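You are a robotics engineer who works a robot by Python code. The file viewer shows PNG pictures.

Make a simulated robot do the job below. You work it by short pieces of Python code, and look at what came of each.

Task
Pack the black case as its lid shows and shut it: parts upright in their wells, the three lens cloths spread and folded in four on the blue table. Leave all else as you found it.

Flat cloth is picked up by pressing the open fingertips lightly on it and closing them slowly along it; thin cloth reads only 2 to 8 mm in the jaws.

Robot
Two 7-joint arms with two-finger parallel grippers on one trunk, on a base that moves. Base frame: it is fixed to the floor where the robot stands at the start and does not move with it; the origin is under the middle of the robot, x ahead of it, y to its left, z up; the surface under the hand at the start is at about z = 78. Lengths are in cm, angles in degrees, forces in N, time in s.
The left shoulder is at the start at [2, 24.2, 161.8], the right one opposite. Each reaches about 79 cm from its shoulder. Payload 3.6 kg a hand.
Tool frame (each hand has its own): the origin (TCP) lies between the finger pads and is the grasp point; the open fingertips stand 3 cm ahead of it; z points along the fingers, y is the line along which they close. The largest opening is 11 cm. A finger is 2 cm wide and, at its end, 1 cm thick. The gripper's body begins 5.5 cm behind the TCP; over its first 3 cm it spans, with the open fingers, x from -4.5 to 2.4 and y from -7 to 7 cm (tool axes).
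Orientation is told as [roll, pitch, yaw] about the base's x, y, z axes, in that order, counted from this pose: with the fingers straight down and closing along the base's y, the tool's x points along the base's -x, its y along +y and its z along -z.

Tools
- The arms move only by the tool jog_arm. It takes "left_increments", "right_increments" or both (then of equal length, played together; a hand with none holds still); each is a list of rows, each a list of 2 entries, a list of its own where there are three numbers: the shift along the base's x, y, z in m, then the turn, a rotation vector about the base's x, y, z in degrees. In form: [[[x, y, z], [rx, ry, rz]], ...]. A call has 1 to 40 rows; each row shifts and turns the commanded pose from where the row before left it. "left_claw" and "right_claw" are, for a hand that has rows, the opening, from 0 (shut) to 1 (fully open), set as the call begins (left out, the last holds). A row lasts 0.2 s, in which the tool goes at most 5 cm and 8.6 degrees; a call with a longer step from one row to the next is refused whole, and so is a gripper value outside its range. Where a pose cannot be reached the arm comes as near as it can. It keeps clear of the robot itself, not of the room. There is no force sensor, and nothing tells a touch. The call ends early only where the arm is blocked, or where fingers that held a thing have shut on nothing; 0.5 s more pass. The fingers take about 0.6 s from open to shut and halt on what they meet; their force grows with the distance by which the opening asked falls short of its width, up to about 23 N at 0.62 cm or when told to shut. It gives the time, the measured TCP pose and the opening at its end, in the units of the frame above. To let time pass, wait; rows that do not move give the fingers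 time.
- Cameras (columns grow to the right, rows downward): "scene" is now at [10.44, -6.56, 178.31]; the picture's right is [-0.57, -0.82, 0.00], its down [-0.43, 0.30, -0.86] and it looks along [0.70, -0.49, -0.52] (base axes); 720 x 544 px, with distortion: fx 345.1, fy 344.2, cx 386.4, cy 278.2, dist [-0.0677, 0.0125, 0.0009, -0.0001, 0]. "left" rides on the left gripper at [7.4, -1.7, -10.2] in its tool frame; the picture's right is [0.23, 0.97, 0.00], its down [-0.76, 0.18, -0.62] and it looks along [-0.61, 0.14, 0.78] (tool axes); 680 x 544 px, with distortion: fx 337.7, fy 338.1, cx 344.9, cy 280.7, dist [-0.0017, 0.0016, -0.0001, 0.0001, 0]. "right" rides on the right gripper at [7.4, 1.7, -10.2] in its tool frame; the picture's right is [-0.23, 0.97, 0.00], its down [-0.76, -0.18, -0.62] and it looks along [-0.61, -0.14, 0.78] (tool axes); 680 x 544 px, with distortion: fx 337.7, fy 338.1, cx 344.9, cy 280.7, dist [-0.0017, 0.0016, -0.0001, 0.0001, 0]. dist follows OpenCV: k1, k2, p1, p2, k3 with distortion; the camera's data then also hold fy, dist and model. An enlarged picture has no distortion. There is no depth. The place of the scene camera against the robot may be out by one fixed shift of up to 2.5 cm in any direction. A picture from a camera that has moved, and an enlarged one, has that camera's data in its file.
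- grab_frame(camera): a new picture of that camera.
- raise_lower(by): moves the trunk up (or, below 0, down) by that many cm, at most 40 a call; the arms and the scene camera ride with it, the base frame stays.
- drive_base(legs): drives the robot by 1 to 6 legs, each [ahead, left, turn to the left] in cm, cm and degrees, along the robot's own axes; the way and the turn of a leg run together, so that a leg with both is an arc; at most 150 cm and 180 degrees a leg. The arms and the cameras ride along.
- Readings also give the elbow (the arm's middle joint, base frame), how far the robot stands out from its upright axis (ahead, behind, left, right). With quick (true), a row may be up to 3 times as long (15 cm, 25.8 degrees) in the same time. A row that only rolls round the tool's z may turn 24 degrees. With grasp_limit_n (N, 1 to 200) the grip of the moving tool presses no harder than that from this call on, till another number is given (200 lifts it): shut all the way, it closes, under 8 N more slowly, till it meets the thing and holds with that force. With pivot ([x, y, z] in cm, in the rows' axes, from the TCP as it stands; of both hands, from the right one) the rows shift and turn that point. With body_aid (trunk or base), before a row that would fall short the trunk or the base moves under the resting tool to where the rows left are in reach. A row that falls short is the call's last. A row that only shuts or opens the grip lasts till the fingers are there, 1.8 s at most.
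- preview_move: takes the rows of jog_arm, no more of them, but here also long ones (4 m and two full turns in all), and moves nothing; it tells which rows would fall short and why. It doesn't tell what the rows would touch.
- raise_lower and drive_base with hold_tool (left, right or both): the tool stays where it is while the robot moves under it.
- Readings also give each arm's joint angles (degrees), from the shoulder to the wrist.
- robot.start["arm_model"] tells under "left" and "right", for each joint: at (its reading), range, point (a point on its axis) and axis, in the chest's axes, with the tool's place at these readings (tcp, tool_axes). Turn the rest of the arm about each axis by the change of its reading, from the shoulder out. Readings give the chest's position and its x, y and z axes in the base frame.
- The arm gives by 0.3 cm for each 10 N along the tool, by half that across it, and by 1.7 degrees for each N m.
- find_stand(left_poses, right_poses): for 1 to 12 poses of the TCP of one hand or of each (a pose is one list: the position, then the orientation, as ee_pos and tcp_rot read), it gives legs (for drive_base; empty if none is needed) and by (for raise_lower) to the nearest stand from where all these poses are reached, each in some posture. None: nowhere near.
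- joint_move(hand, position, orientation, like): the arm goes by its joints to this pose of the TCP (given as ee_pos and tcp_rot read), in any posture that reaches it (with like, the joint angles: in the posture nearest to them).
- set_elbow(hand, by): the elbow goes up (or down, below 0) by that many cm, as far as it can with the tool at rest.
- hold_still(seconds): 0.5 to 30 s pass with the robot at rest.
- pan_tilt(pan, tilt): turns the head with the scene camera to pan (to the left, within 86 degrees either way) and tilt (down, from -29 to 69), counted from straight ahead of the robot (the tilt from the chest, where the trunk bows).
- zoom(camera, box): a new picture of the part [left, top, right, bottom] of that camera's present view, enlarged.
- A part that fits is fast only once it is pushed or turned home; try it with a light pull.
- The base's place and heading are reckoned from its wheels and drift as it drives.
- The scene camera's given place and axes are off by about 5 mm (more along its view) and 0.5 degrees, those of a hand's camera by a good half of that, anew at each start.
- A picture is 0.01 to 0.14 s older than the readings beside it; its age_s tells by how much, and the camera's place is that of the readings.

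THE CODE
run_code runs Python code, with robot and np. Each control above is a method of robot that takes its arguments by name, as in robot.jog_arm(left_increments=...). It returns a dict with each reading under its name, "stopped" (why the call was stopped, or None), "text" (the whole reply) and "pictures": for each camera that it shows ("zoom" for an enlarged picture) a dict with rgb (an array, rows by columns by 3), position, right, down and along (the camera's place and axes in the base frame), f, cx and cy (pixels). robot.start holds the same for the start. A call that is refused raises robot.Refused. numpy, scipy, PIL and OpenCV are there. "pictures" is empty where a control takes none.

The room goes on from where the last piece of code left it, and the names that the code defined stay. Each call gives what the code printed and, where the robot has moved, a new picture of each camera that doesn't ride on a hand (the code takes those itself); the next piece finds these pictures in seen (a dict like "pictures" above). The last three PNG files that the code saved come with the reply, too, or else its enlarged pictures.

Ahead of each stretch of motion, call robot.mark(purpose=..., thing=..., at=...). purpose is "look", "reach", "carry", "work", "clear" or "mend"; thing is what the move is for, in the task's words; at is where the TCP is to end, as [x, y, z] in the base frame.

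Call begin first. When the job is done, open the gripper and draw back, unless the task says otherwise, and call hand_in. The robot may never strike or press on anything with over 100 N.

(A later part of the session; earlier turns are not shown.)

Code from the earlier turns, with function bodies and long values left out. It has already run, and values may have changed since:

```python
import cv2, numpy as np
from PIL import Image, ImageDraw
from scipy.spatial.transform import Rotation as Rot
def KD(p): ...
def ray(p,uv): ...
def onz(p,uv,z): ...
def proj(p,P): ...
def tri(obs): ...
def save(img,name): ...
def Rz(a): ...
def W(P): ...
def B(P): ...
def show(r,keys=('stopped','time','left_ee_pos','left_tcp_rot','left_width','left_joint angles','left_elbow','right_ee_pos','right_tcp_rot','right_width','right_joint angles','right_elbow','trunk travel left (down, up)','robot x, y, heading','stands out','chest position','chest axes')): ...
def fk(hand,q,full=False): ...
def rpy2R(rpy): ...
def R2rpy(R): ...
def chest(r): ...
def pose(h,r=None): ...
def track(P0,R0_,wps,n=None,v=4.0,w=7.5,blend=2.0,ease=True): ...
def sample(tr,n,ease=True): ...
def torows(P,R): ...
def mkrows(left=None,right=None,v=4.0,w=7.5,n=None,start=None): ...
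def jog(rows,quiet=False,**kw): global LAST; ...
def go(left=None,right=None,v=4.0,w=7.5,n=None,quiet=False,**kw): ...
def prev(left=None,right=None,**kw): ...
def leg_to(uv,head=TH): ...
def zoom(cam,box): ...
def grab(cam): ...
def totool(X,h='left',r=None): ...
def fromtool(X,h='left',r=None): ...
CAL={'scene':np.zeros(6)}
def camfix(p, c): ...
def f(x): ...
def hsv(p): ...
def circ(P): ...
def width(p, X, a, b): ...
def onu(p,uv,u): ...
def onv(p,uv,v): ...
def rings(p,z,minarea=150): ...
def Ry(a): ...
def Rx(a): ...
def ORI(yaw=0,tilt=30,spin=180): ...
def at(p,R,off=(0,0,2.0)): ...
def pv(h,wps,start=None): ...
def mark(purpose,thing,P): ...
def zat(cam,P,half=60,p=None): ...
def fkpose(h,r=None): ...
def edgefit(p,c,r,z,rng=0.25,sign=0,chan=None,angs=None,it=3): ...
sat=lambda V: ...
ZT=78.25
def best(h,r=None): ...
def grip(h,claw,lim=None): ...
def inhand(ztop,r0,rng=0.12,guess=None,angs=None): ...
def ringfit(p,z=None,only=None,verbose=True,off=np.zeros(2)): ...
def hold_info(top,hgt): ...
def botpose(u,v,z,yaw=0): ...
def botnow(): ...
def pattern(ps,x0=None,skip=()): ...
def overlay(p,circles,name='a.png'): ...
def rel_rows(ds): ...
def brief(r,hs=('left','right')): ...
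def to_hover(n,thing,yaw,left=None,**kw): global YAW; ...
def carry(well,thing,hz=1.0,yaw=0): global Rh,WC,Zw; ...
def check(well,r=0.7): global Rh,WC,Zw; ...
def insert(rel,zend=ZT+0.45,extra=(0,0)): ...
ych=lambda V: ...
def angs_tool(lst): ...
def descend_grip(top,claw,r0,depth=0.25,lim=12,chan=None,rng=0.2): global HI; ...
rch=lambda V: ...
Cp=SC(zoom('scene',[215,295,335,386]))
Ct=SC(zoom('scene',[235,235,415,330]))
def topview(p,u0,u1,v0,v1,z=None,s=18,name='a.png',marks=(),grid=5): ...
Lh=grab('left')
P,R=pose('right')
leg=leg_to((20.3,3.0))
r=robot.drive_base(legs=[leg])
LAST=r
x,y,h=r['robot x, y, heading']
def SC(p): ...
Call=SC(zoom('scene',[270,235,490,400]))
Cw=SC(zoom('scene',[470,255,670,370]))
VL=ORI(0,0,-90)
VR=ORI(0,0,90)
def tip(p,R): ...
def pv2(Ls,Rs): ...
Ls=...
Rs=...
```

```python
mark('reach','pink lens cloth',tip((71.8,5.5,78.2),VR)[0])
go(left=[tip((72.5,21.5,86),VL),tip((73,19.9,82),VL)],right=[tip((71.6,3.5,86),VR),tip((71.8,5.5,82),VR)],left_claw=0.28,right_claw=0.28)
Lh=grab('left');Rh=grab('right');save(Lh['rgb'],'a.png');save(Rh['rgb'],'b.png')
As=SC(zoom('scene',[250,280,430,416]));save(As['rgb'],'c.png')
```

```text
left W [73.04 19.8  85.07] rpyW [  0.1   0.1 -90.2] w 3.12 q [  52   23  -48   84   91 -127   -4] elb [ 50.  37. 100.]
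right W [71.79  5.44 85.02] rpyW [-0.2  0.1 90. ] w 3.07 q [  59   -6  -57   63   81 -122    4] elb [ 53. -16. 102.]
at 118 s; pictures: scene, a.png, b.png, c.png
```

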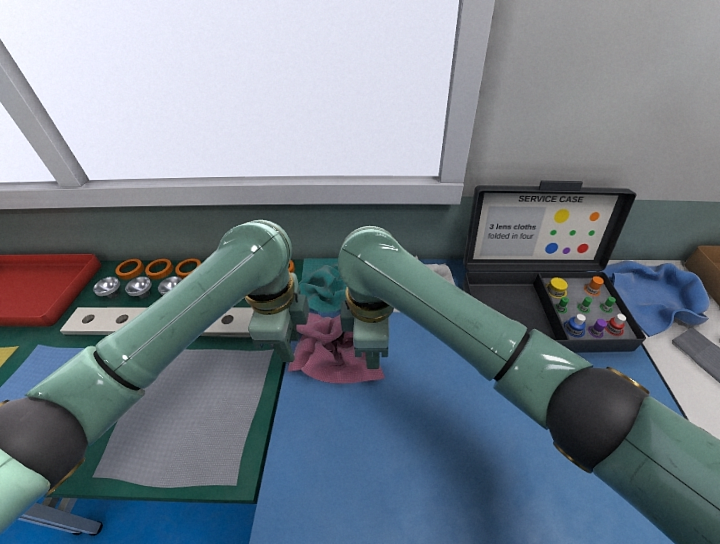

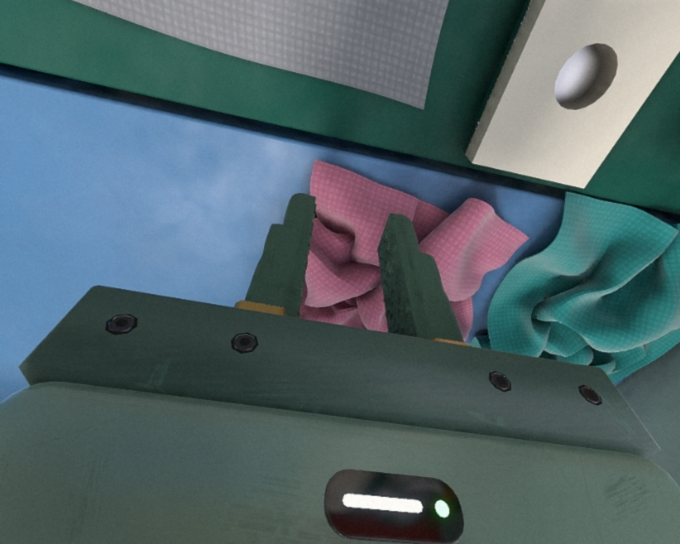

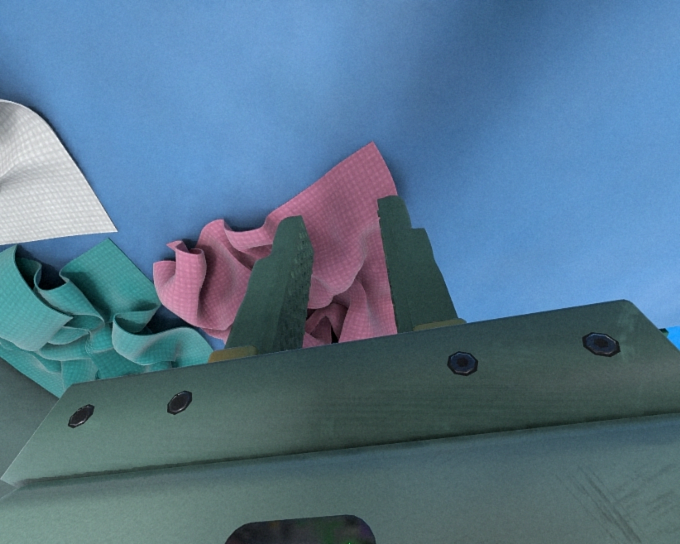

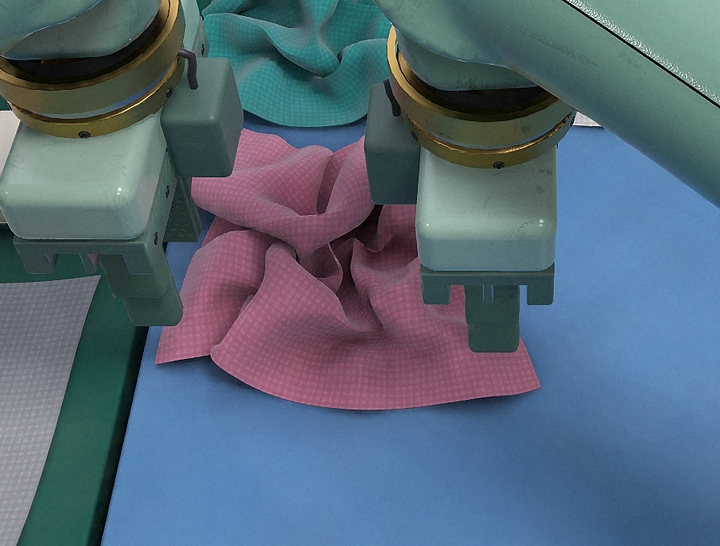

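```python
print('L corner',W(onz(Lh,(315,160),ZT+0.2)),W(onz(As,(156,364),ZT+0.2)),*[W(tri([(Lh,(315,160)),(As,(156,364))])[0])])
print('R corner',W(onz(Rh,(374,142),ZT+0.2)),W(onz(As,(541,387),ZT+0.2)),*[W(tri([(Rh,(374,142)),(As,(541,387))])[0])])
print('white corner',W(onz(Rh,(118,231),ZT+0.2)),'teal',W(onz(Rh,(110,237),ZT+0.2)),W(onz(Lh,(566,192),ZT+0.2)))
for h in('left','right'):
    w_=LAST[h+'_width']/2
    print(h,proj(As,fromtool([[x,y,3] for x in(-1,1) for y in(w_+0.6,-w_-0.6)],h)).round(0).tolist())
```

```text
L corner [71.21 21.17 78.45] [71.01 20.68 78.45] [71.26 20.91 77.86]
R corner [69.9   3.21 78.45] [69.93  3.47 78.45] [69.95  3.38 78.27]
white corner [85.05  4.73 78.45] teal [85.76  4.98 78.45] [84.45 22.47 78.45]
left [[201.0, 239.0], [182.0, 324.0], [156.0, 239.0], [135.0, 324.0]]
right [[471.0, 351.0], [475.0, 264.0], [518.0, 351.0], [520.0, 264.0]]
at 118 s; pictures: none, as the robot has not moved
```

```python
def tipnow(h):
    P,R=best(h);return W(P+3*R[:,2])
def press(tl,tr,Rl,Rr,pre=0.9,**kw):
    rows={}
    for h,t,R in(('left',tl,Rl),('right',tr,Rr)):
        if t is None: continue
        rows[h]=[tip(np.array(t)+[0,0,pre],R)]
    a=mkrows(**rows,v=2.0)
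    for k in a: a[k]+=rel_rows([[0,0,-pre*0.6],[0,0,-pre*0.4]])
    jog(a,**kw)
    for h in rows: print(h,'tip',tipnow(h))
press((73.1,20.0,77.9),(71.8,5.3,77.9),VL,VR)
Zl=zoom('left',[250,130,450,290]);Zr=zoom('right',[250,130,450,290]);As=SC(zoom('scene',[270,320,410,410]))
```

```text
left W [73.04 20.04 80.97] rpyW [  0.    0.1 -89.8] w 3.12 q [  49   21  -46   79   82 -120  -12] elb [49. 36. 99.]
right W [71.86  5.29 80.98] rpyW [ 0.2  0.  90.1] w 3.04 q [  58   -7  -58   56   74 -112   -4] elb [ 52. -16. 101.]
left tip [73.02 20.05 78.01]
right tip [71.82  5.28 77.99]
at 120 s; pictures: scene, 278_zoom.png, 279_zoom.png, 280_zoom.png
```

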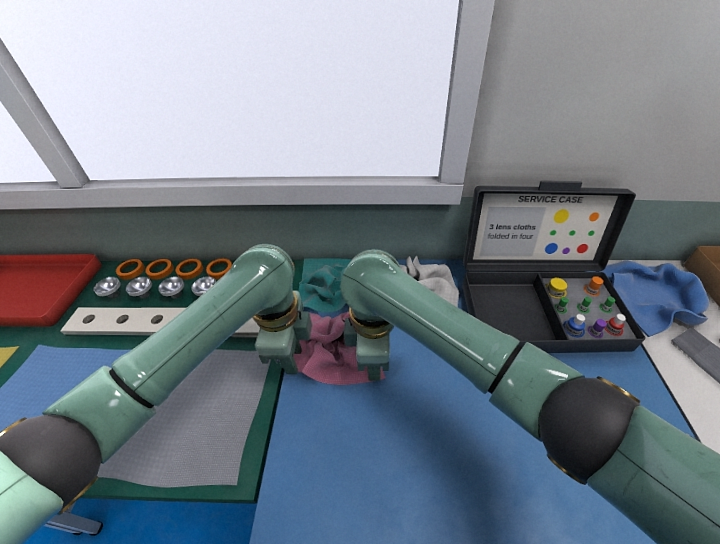

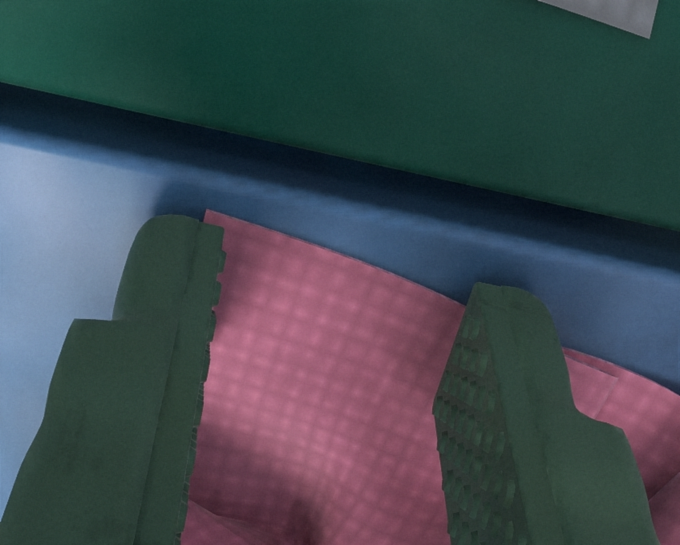

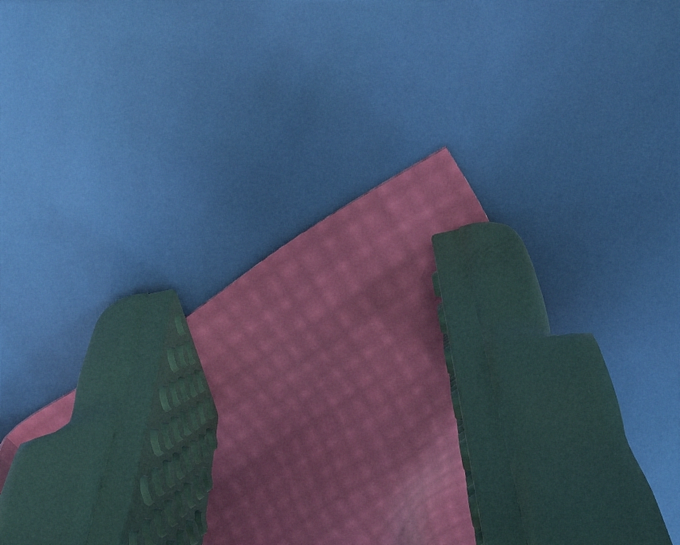

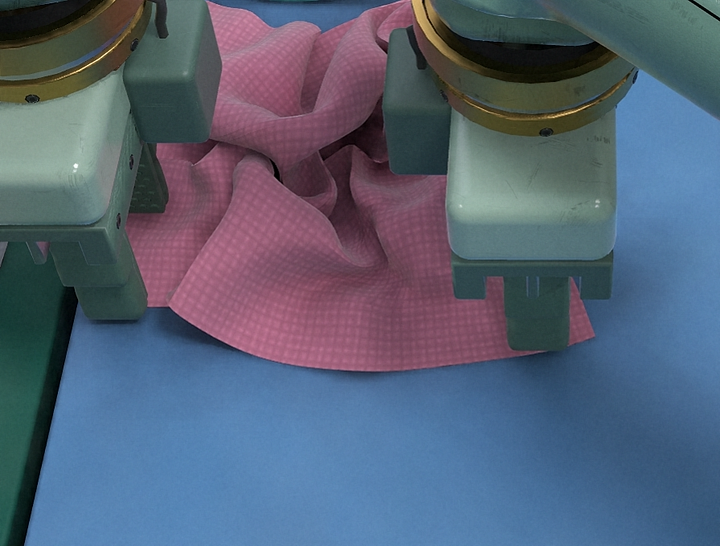

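```python
print(W(tri([(Rh,(374,142)),(Zr,(446,148))])[0]),W(tri([(Lh,(315,160)),(Zl,(205,210))])[0]))
jog({'left_increments':rel_rows([[0,0,-0.3]]),'right_increments':rel_rows([[0,0,-0.3]])})
print(tipnow('left'),tipnow('right'))
```

```text
[69.88  3.68 76.89] [71.23 19.93 74.91]
left W [73.06 20.03 80.91] rpyW [  0.1   0.1 -89.8] w 3.12 q [  49   21  -46   79   82 -119  -12] elb [49. 36. 99.]
right W [71.84  5.29 80.97] rpyW [ 0.1  0.  90.1] w 3.07 q [  58   -7  -58   56   74 -112   -4] elb [ 52. -16. 101.]
[73.07 20.02 77.93] [71.84  5.28 77.99]
at 120 s; pictures: scene
```

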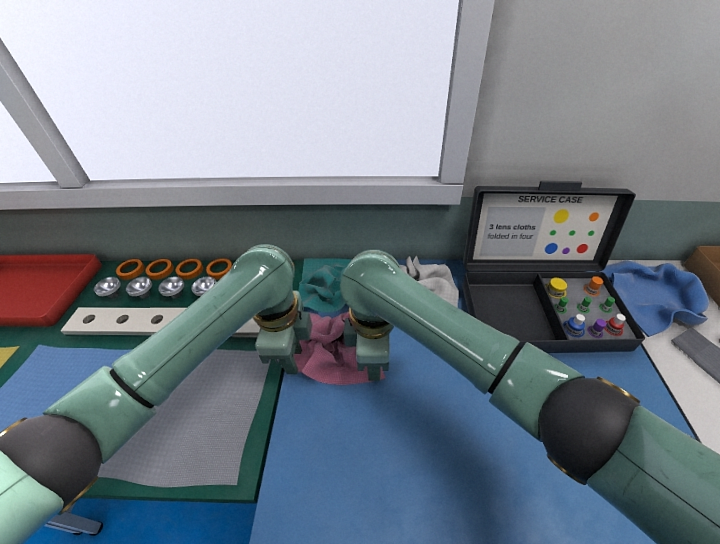

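```python
z0=[[0,0,0]]
jog({'left_increments':rel_rows([[0,0,0.12]]+z0*7),'right_increments':rel_rows([[0,0,0.15]]+z0*7)},left_claw=0,right_claw=0,grasp_limit_n=7.5)
print(tipnow('left'),tipnow('right'))
Zl=zoom('left',[250,130,450,290]);Zr=zoom('right',[250,130,450,290]);As=SC(zoom('scene',[270,320,410,410]))
```

```text
left W [73.12 20.03 80.92] rpyW [ -0.2   0.  -89.7] w 0.18 q [  49   21  -46   79   82 -119  -12] elb [49. 36. 99.]
right W [71.83  5.31 80.98] rpyW [ 0.  -0.4 90.2] w 0.18 q [  57   -7  -58   57   74 -112   -4] elb [ 52. -16. 101.]
[73.09 20.01 77.95] [71.81  5.35 78.  ]
at 122 s; pictures: scene, 285_zoom.png, 286_zoom.png, 287_zoom.png
```

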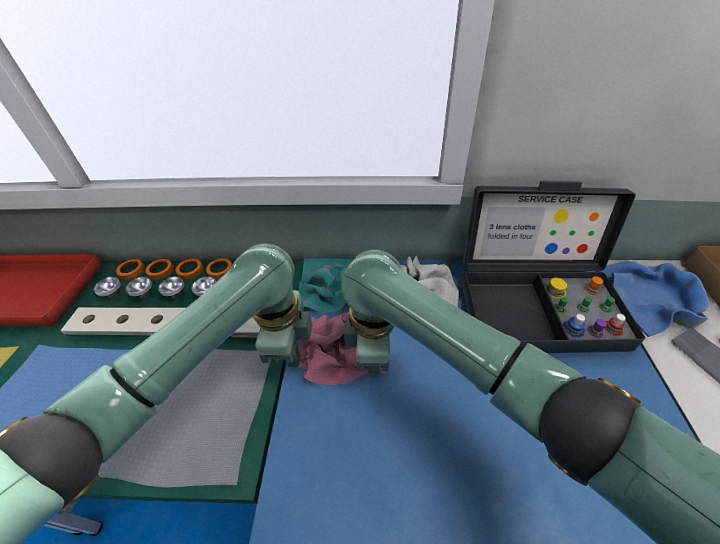

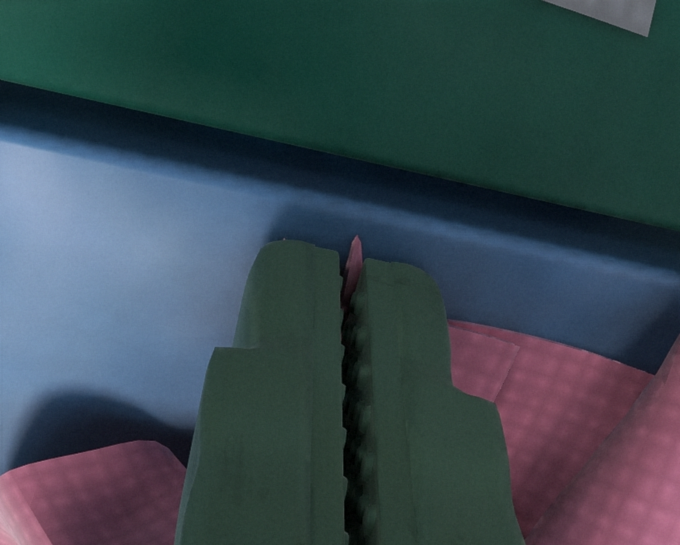

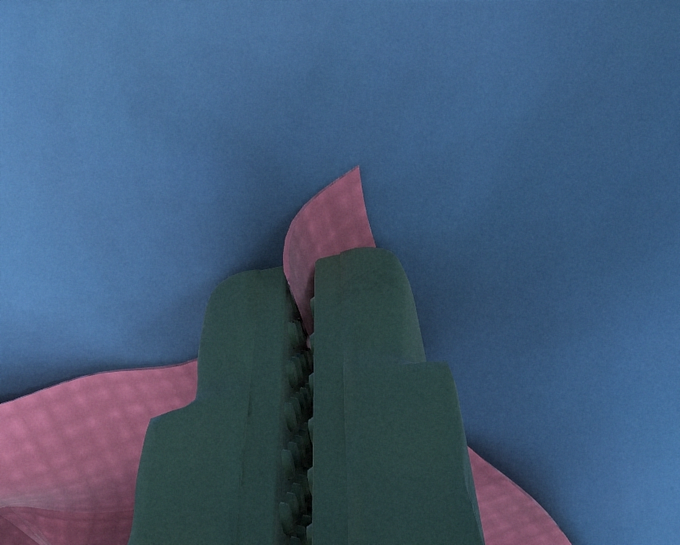

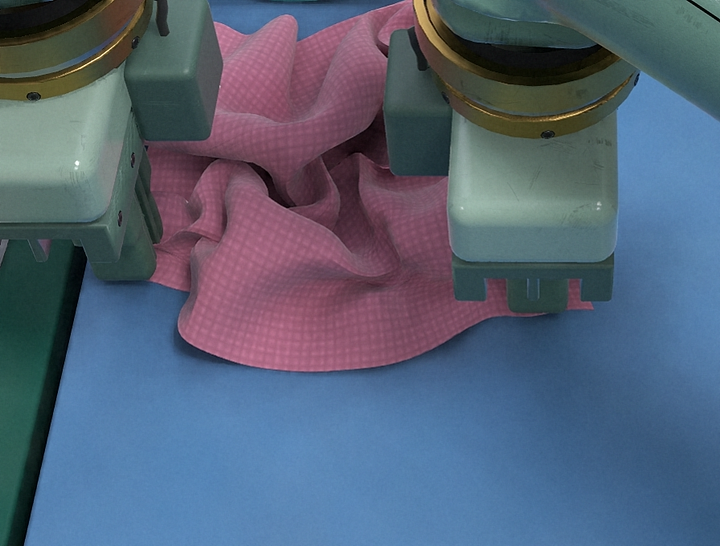

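```python
ZT=77.9
mark('work','pink lens cloth (spread)',tip((77,-5.5,106),VR)[0])
go(left=[tip((73,19.7,84),VL),tip((74,17,95),VL),tip((77,13.7,106),VL)],right=[tip((72,4,84),VR),tip((73.5,-1,95),VR),tip((77,-5.7,106),VR)],v=3.0,grasp_limit_n=15)
Lh=grab('left');Rh=grab('right');save(Lh['rgb'],'a.png');save(Rh['rgb'],'b.png')
As=SC(zoom('scene',[260,170,520,380]));save(As['rgb'],'c.png')
```

```text
left W [ 77.03  13.68 108.84] rpyW [ -0.1  -0.1 -90.1] w 0.21 q [  93   18  -66   74  134 -142   18] elb [ 58.  34. 119.]
right W [ 77.06  -5.8  108.77] rpyW [ 0.4  0.5 89.5] w 0.21 q [  93   12  -66   69  133 -144   20] elb [ 58. -26. 119.]
at 127 s; pictures: scene, a.png, b.png, c.png
```

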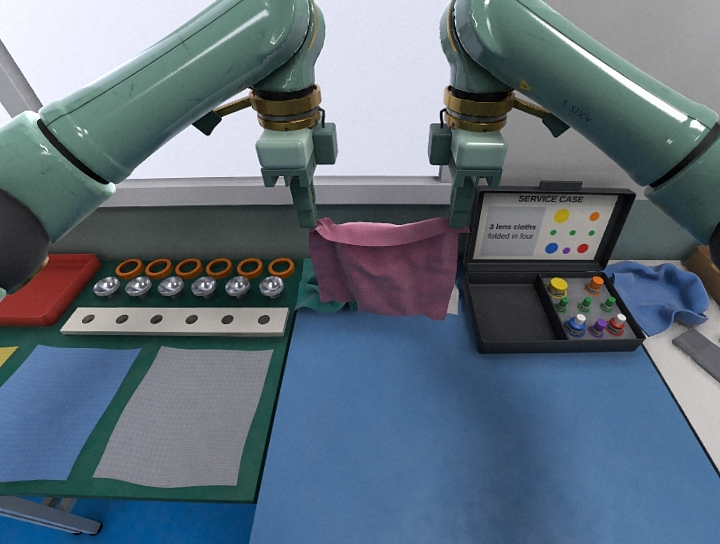

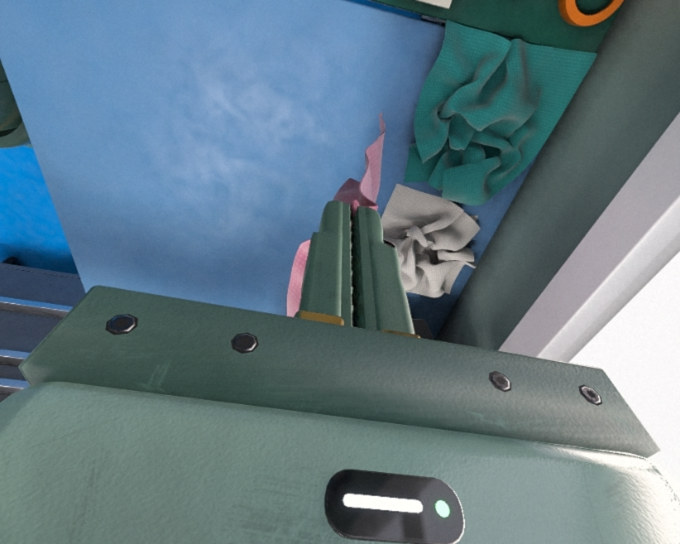

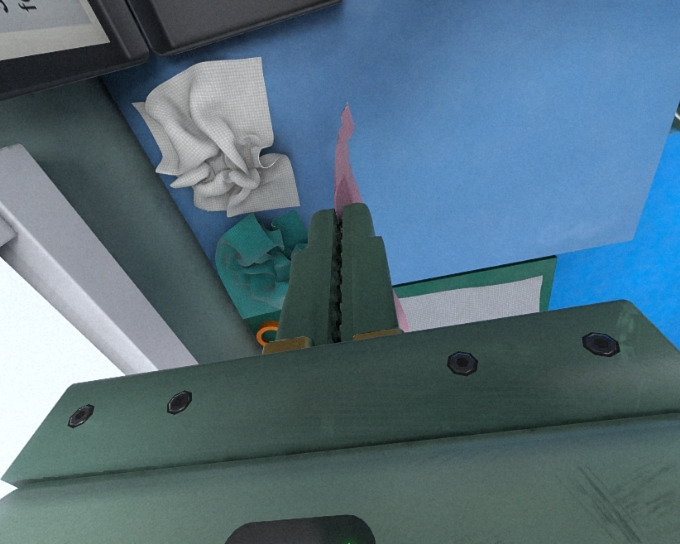

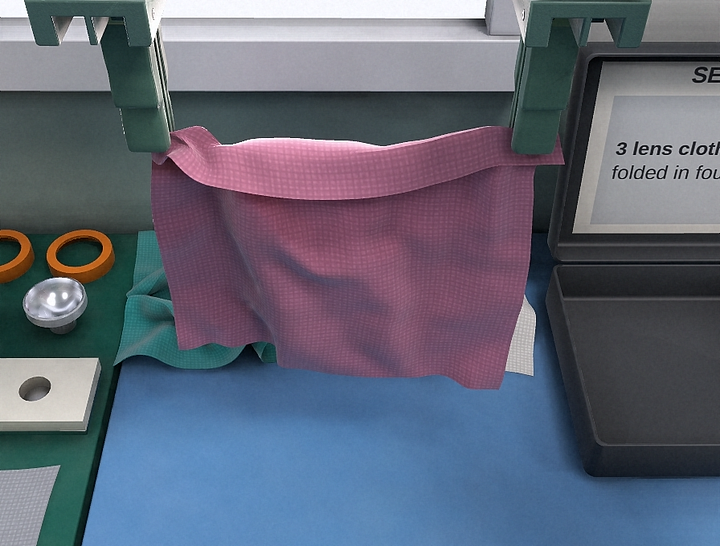

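```python
print(W(tri([(As,(177,349)),(Lh,(382,115))])[0]),tri([(As,(177,349)),(Lh,(382,115))])[1])
print(W(tri([(As,(501,389)),(Rh,(348,103))])[0]),tri([(As,(501,389)),(Rh,(348,103))])[1])
for uv in [(177,349),(279,367),(501,389),(152,155),(563,163),(330,199)]: print(onu(As,uv,77))
```

```text
[79.97 15.   86.64] [0.32 0.32]
[76.44 -6.96 86.38] [0.17 0.17]
[77.   14.42 89.88]
[77.    7.96 88.08]
[77.   -6.95 85.79]
[ 77.    13.61 105.39]
[ 77.    -7.77 104.96]
[ 77.     4.43 102.46]
at 127 s; pictures: none, as the robot has not moved
```

```python
def laypath(vl,vr,u0,u1,L,Rl,Rr):
    s=u0-u1
    pts=[(u0,L+1.0),(u0-0.2*s,L*0.84),(u0-0.45*s,L*0.6),(u0-0.8*s,L*0.22),(u1+1.0,0.8),(u1,0.35)]
    return [tip((u,vl,ZT+h),Rl) for u,h in pts],[tip((u,vr,ZT+h),Rr) for u,h in pts]
Ls,Rs=laypath(14.1,-6.2,78,55.5,19.3,VL,VR)
mark('work','pink lens cloth (spread)',Rs[-1][0])
go(left=Ls,right=Rs,v=2.5)
As=SC(zoom('scene',[250,300,520,520]));save(As['rgb'],'c.png')
Lh=grab('left');Rh=grab('right');save(Lh['rgb'],'a.png');save(Rh['rgb'],'b.png')
```

```text
left W [55.47 14.1  81.28] rpyW [ -0.1   0.  -90.1] w 0.21 q [  45   33  -70  117   88 -121   25] elb [45. 41. 98.]
right W [55.45 -6.13 81.25] rpyW [-0.1 -0.2 90.1] w 0.21 q [  47   28  -72  114   88 -122   28] elb [ 46. -34.  98.]
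at 131 s; pictures: scene, c.png, a.png, b.png
```

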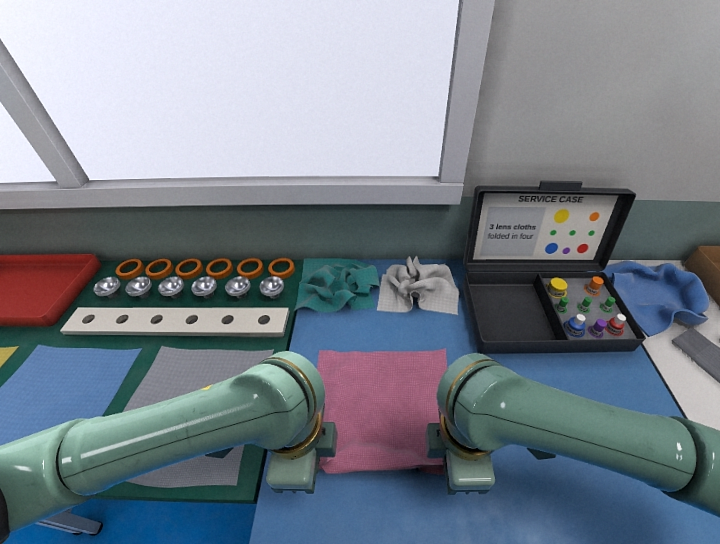

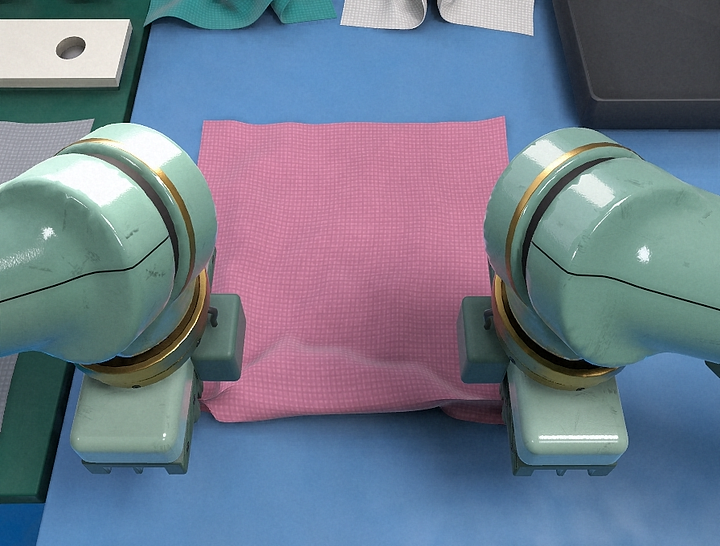

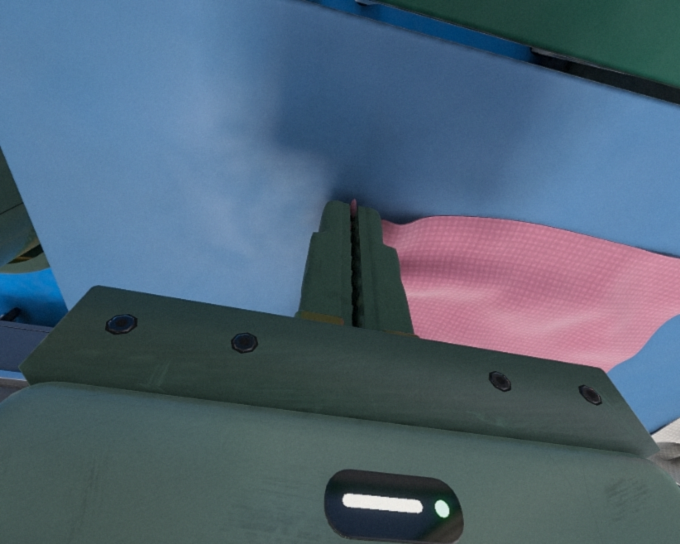

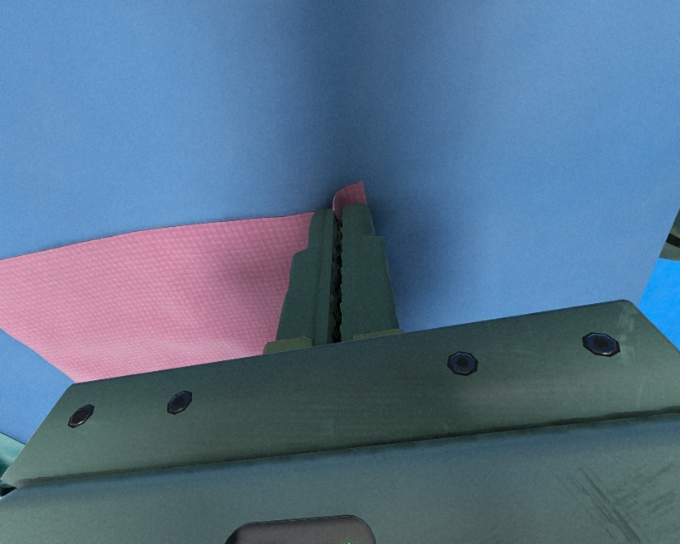

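```python
def both(ds,dr=None,**kw):
    return jog({'left_increments':rel_rows(ds),'right_increments':rel_rows(dr if dr is not None else ds)},**kw)
both([[0,0,-0.42]],quiet=True);print(tipnow('left'),tipnow('right'))
both([[-0.3,0,0],[-0.8,0,0],[-0.7,0,0],[0,0,1.0],[0,0,2.0],[0,0,1.0]],left_claw=0.27,right_claw=0.27)
As=SC(zoom('scene',[250,300,520,520]));save(As['rgb'],'c.png')
Lh=grab('left');Rh=grab('right');save(Lh['rgb'],'a.png');save(Rh['rgb'],'b.png')
```

```text
[55.46 14.1  77.94] [55.39 -6.1  78.02]
left W [53.62 14.13 84.85] rpyW [  0.   -0.1 -90.1] w 2.99 q [  49   34  -71  125   96 -127   35] elb [ 46.  42. 100.]
right W [53.54 -6.21 84.82] rpyW [-0.2 -0.2 90.2] w 2.99 q [  52   29  -75  122   96 -127   38] elb [ 48. -34. 100.]
at 134 s; pictures: scene, c.png, a.png, b.png
```

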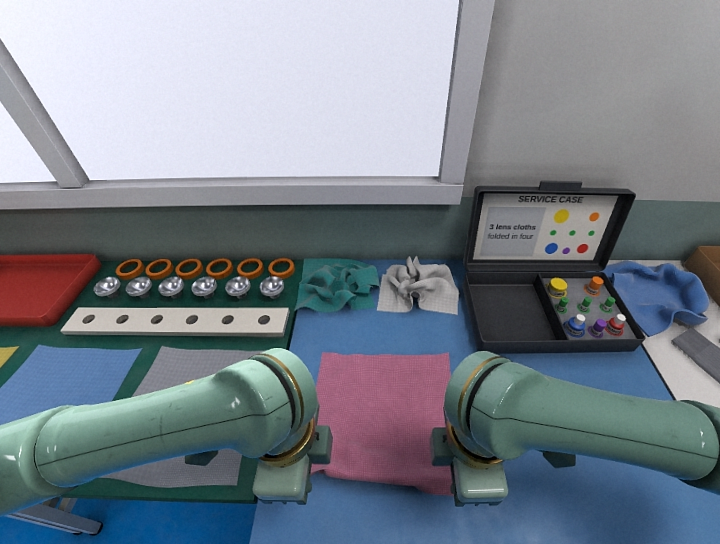

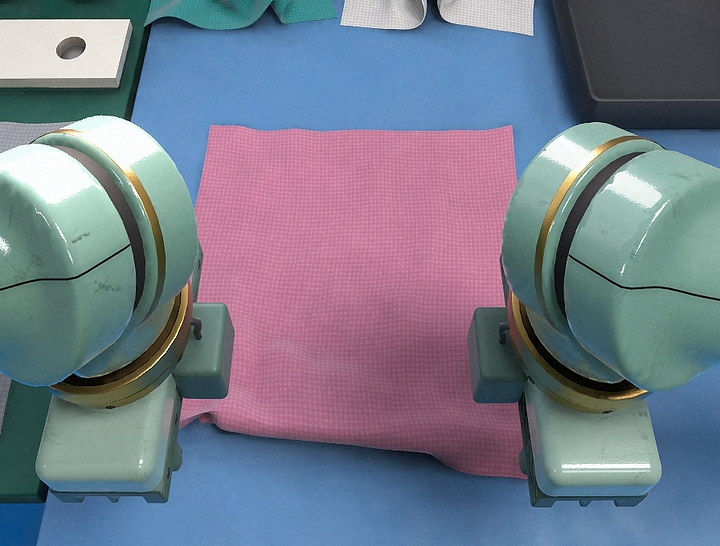

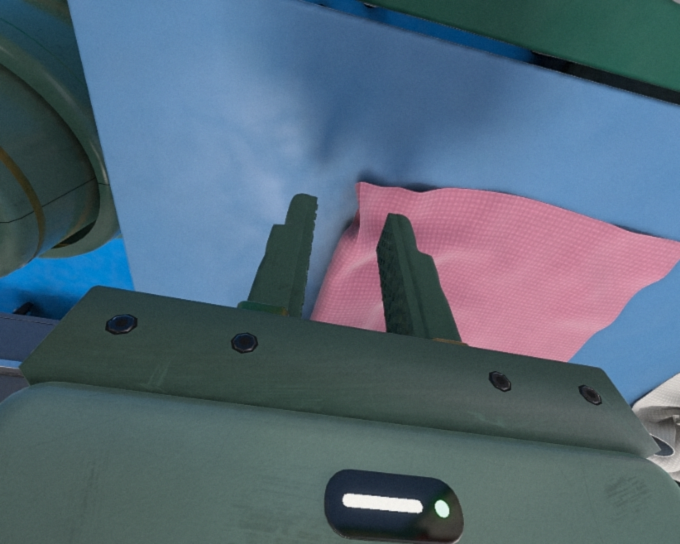

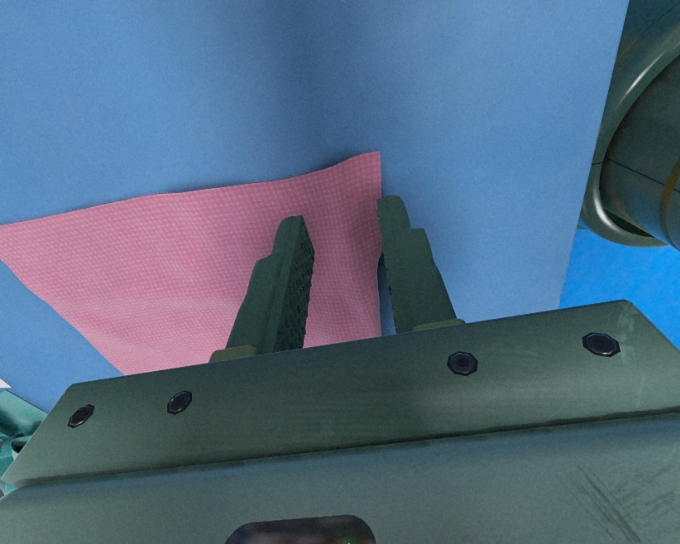

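```python
ZC=78.2
topview(As,48,80,-14,20,z=ZC,s=20,name='a.png')
a=topview(Lh,48,80,-14,20,z=ZC,s=20,name='b.png')
Zl=zoom('left',[290,160,450,330]);save(Zl['rgb'],'c.png')
print(W(onz(As,[(209,125),(513,126)],ZC)),W(onz(Lh,(358,182),ZC)),W(onz(Rh,(380,152),ZC)))
```

```text
[[75.23 15.28 78.2 ]
 [75.21 -8.46 78.2 ]] [54.17 14.81 78.2 ] [51.45 -7.85 78.2 ]
at 134 s; pictures: a.png, b.png, c.png
```

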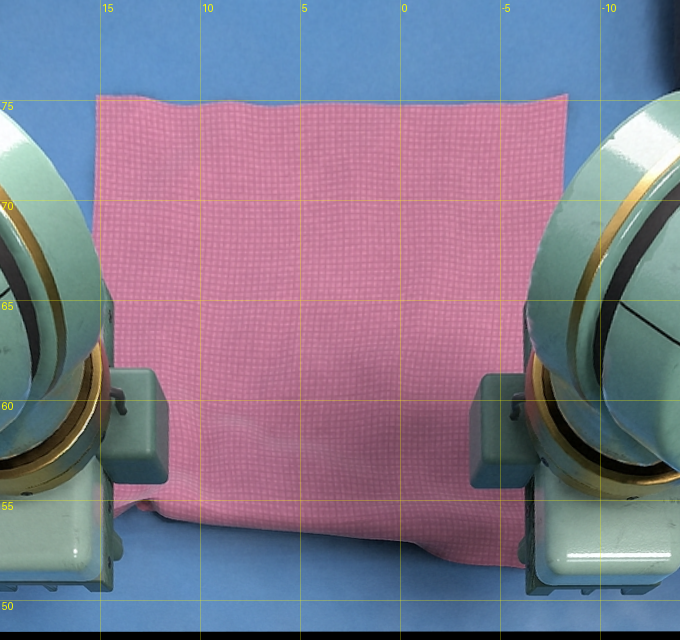

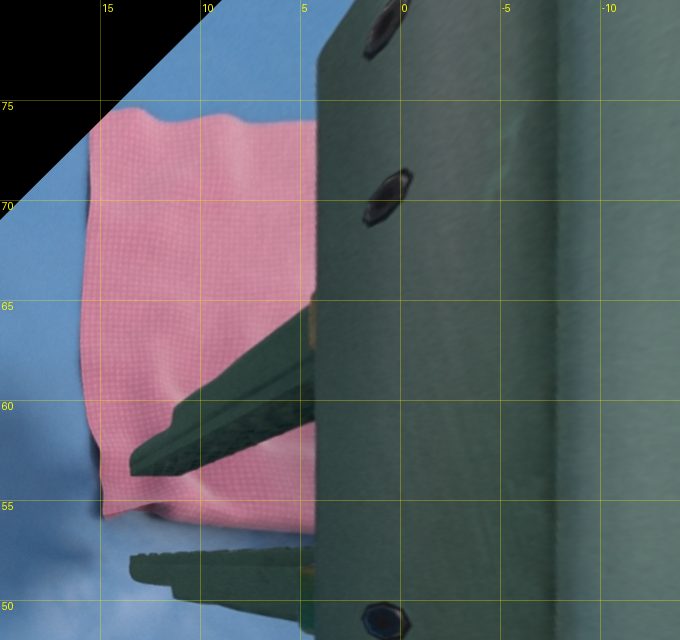

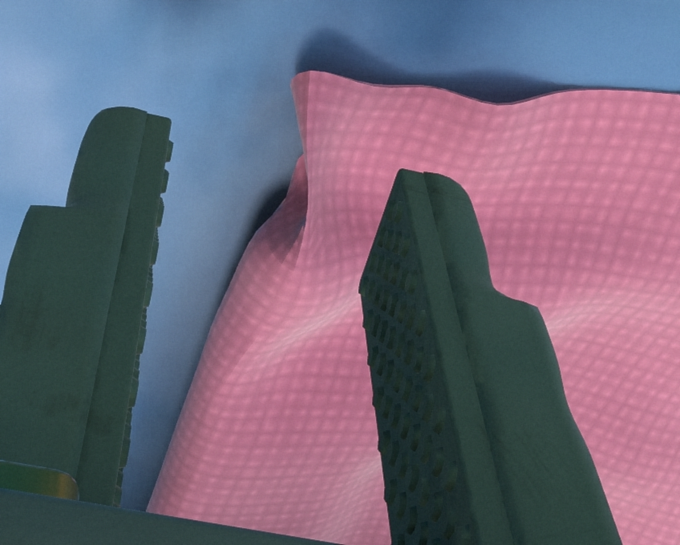

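```python
mark('mend','pink lens cloth (spread)',tip((77.5,-6.5,78),VR)[0])
a=mkrows(left=[tip((70.5,13.5,81),VL),tip((71.8,13.5,78.8),VL)],right=[tip((70.5,-6.5,81),VR),tip((71.8,-6.5,78.8),VR)],v=3.5)
a['left_increments']+=rel_rows([[0,0,-0.6],[0,0,-0.45]]);a['right_increments']+=rel_rows([[0,0,-0.6],[0,0,-0.4]])
jog(a);print(tipnow('left'),tipnow('right'))
both([[0.7,0,0],[1.3,0,0],[1.4,0,0],[1.3,0,0],[0.8,0,0]]);print(tipnow('left'),tipnow('right'))
As=SC(zoom('scene',[250,300,520,520]));save(As['rgb'],'c.png')
topview(As,50,85,-14,20,z=ZC,s=20,name='a.png');
```

```text
left W [71.88 13.49 80.88] rpyW [  0.2   0.  -90.2] w 2.99 q [  55   18  -60   78   85 -114   -4] elb [ 51.  34. 100.]
right W [71.89 -6.49 80.96] rpyW [-0.1 -0.1 90.2] w 2.99 q [  56   15  -62   76   85 -113   -4] elb [ 51. -27. 101.]
[71.89 13.53 77.91] [71.88 -6.48 77.96]
left W [77.27 13.46 80.91] rpyW [  0.    0.1 -90.2] w 2.99 q [  61   10  -58   59   82 -108  -17] elb [ 54.  30. 102.]
right W [77.33 -6.5  80.94] rpyW [ 0.   0.  90.3] w 2.99 q [  62    7  -60   55   82 -106  -17] elb [ 54. -23. 103.]
[77.27 13.47 77.95] [77.29 -6.45 77.96]
at 137 s; pictures: scene, c.png, a.png
```

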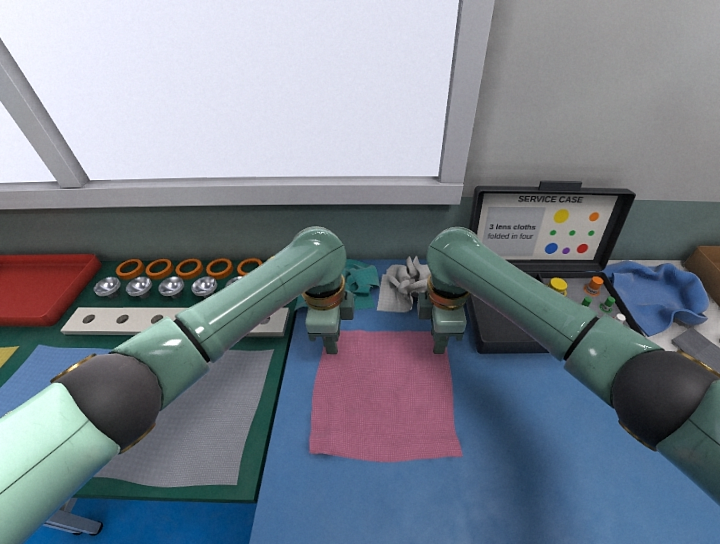

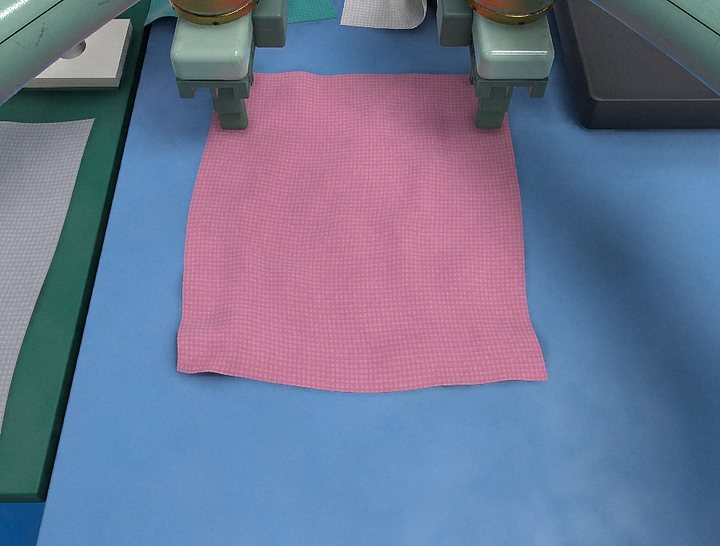

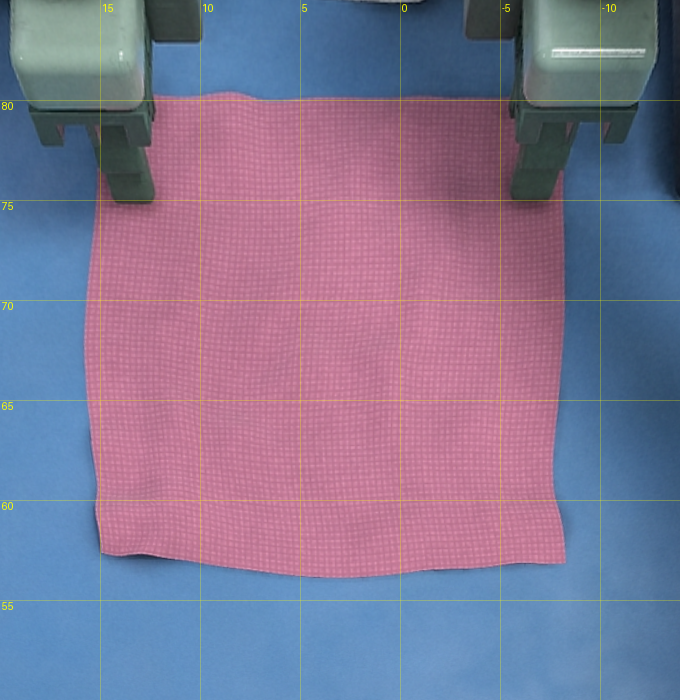

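```python
mark('reach','pink lens cloth (first fold)',tip((68.5,-6.7,78),VR)[0])
go(left=[tip((77.2,13.5,80.5),VL),tip((74,13.8,82.5),VL),tip((68.5,14.2,81.5),VL)],right=[tip((77.2,-6.5,80.5),VR),tip((74,-6.5,82.5),VR),tip((68.5,-6.7,81.5),VR)],v=2.5)
As=SC(zoom('scene',[250,300,520,520]))
topview(As,50,85,-14,20,z=ZC,s=20,name='a.png');
Lh=grab('left');Rh=grab('right')
topview(Lh,50,85,-14,20,z=ZC,s=20,name='b.png');topview(Rh,50,85,-14,20,z=ZC,s=20,name='c.png');
```

```text
left W [68.57 14.32 84.34] rpyW [ -0.1   0.  -90.1] w 2.99 q [  55   24  -61   92   94 -122    8] elb [ 51.  37. 101.]
right W [68.53 -6.74 84.34] rpyW [-0.1  0.  89.7] w 2.99 q [  57   20  -63   90   93 -121   10] elb [ 51. -30. 101.]
at 139 s; pictures: scene, a.png, b.png, c.png
```

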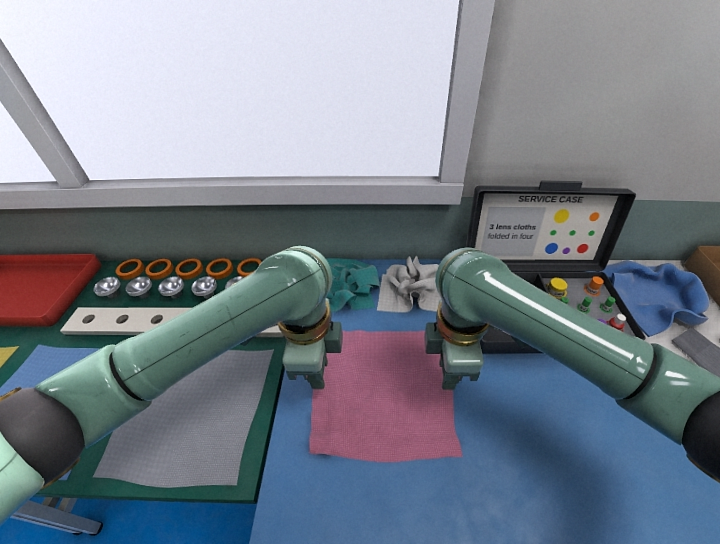

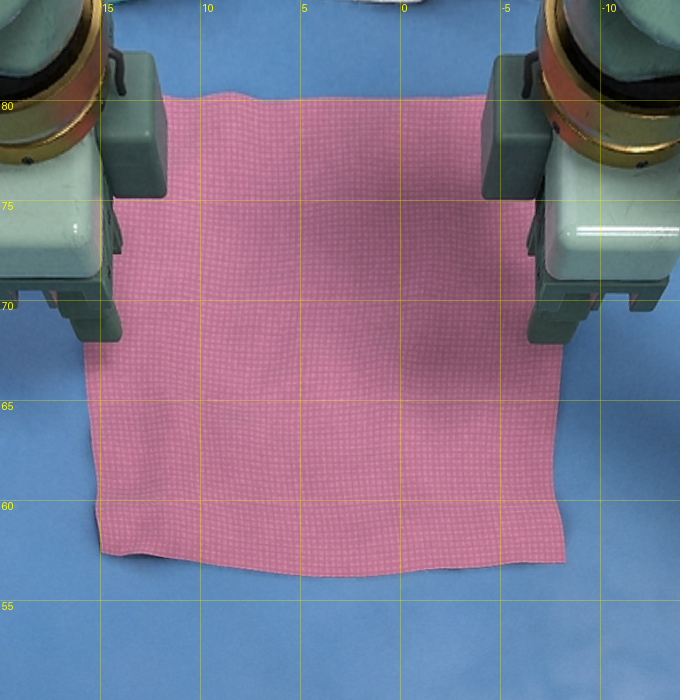

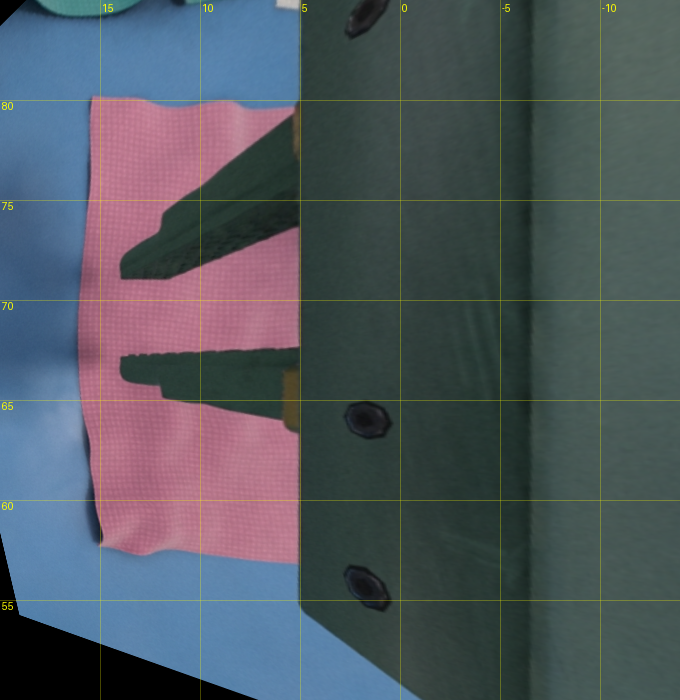

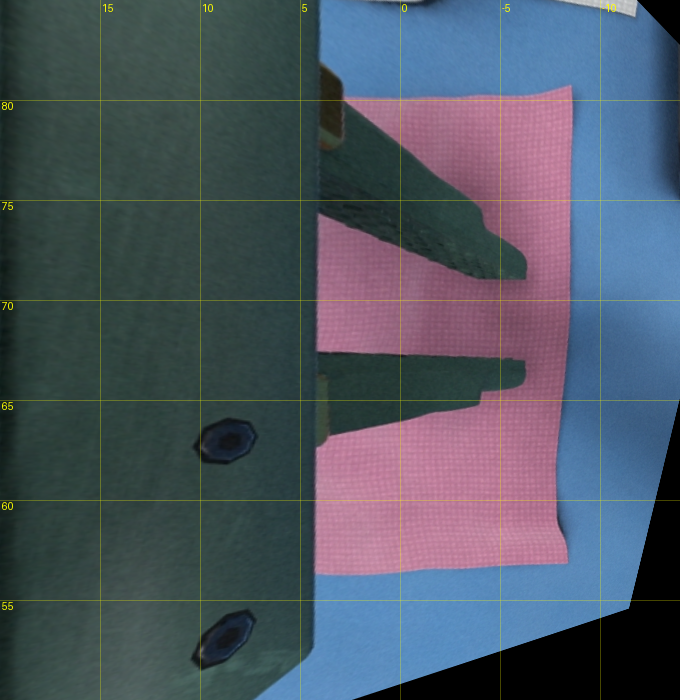

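```python
def pinch(tl,tr,Rl=None,Rr=None,pre=0.9,n=6):
    Rl=VL if Rl is None else Rl;Rr=VR if Rr is None else Rr
    press(tl,tr,Rl,Rr,pre=pre,quiet=True)
    rows={};kw={}
    for h,t in(('left',tl),('right',tr)):
        if t is not None: rows[h+'_increments']=rel_rows(z0*n);kw[h+'_claw']=0
    jog(rows,grasp_limit_n=7.5,**kw)
mark('work','pink lens cloth (first fold)',tip((77,-6.7,78.4),VR)[0])
pinch((68.55,14.3,77.72),(68.6,-6.7,77.77))
As=SC(zoom('scene',[250,300,520,520]))
topview(As,50,85,-14,20,z=ZC,s=20,name='a.png');
```

```text
left tip [68.52 14.23 77.89]
right tip [68.58 -6.62 77.97]
left W [68.58 14.18 80.88] rpyW [  0.1   0.2 -89.6] w 0.21 q [  52   22  -61   88   87 -116    3] elb [ 50.  36. 100.]
right W [68.6  -6.64 80.94] rpyW [ 0.   0.2 90.1] w 0.18 q [  54   18  -63   85   86 -116    3] elb [ 50. -29. 100.]
at 143 s; pictures: scene, a.png
```

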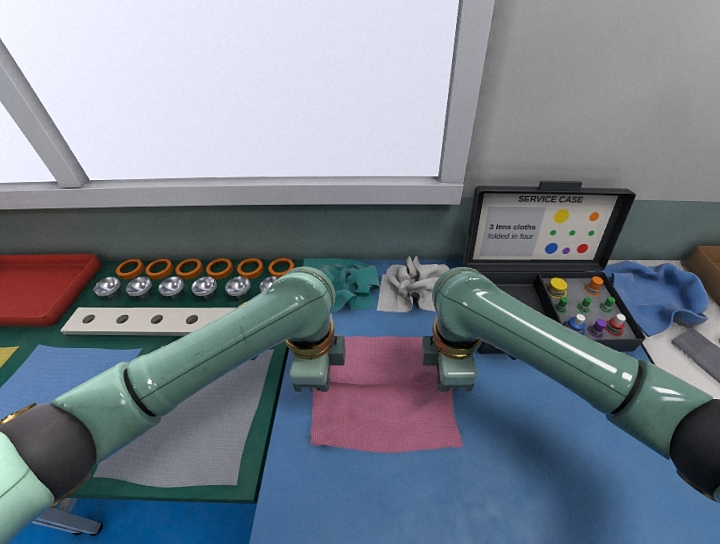

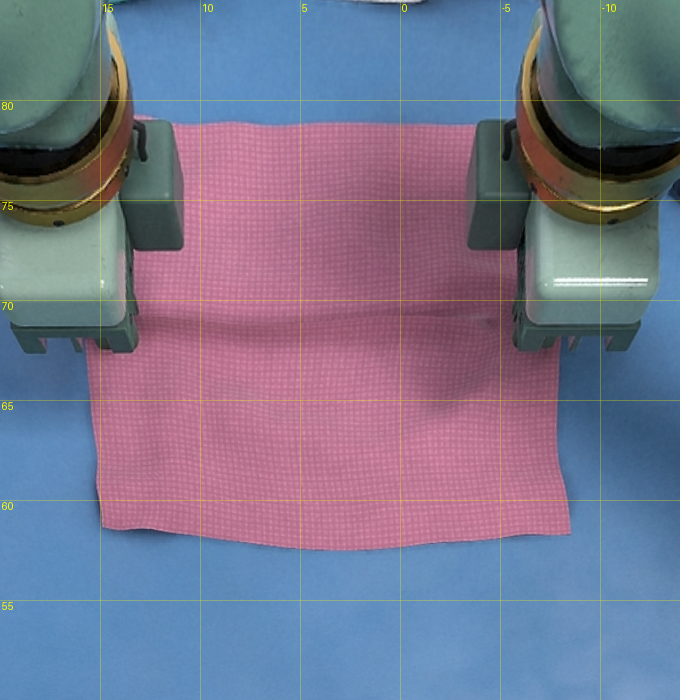

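```python
go(left=[tip((68.5,14.3,86),VL),tip((67,14.35,90),VL),tip((64,14.35,90.5),VL)],right=[tip((68.5,-6.7,86),VR),tip((67,-6.75,90),VR),tip((64,-6.75,90.5),VR)],v=2.2,grasp_limit_n=15)
Lh=grab('left');Rh=grab('right');save(Lh['rgb'],'a.png');save(Rh['rgb'],'b.png')
As=SC(zoom('scene',[270,300,500,470]));save(As['rgb'],'c.png')
```

```text
left W [63.98 14.36 93.39] rpyW [  0.    0.  -90.3] w 0.21 q [  66   31  -66  111  115 -132   30] elb [ 52.  40. 106.]
right W [64.04 -6.79 93.35] rpyW [ 0.3 -0.5 90. ] w 0.18 q [  67   26  -68  108  114 -132   31] elb [ 53. -33. 106.]
at 146 s; pictures: scene, a.png, b.png, c.png
```

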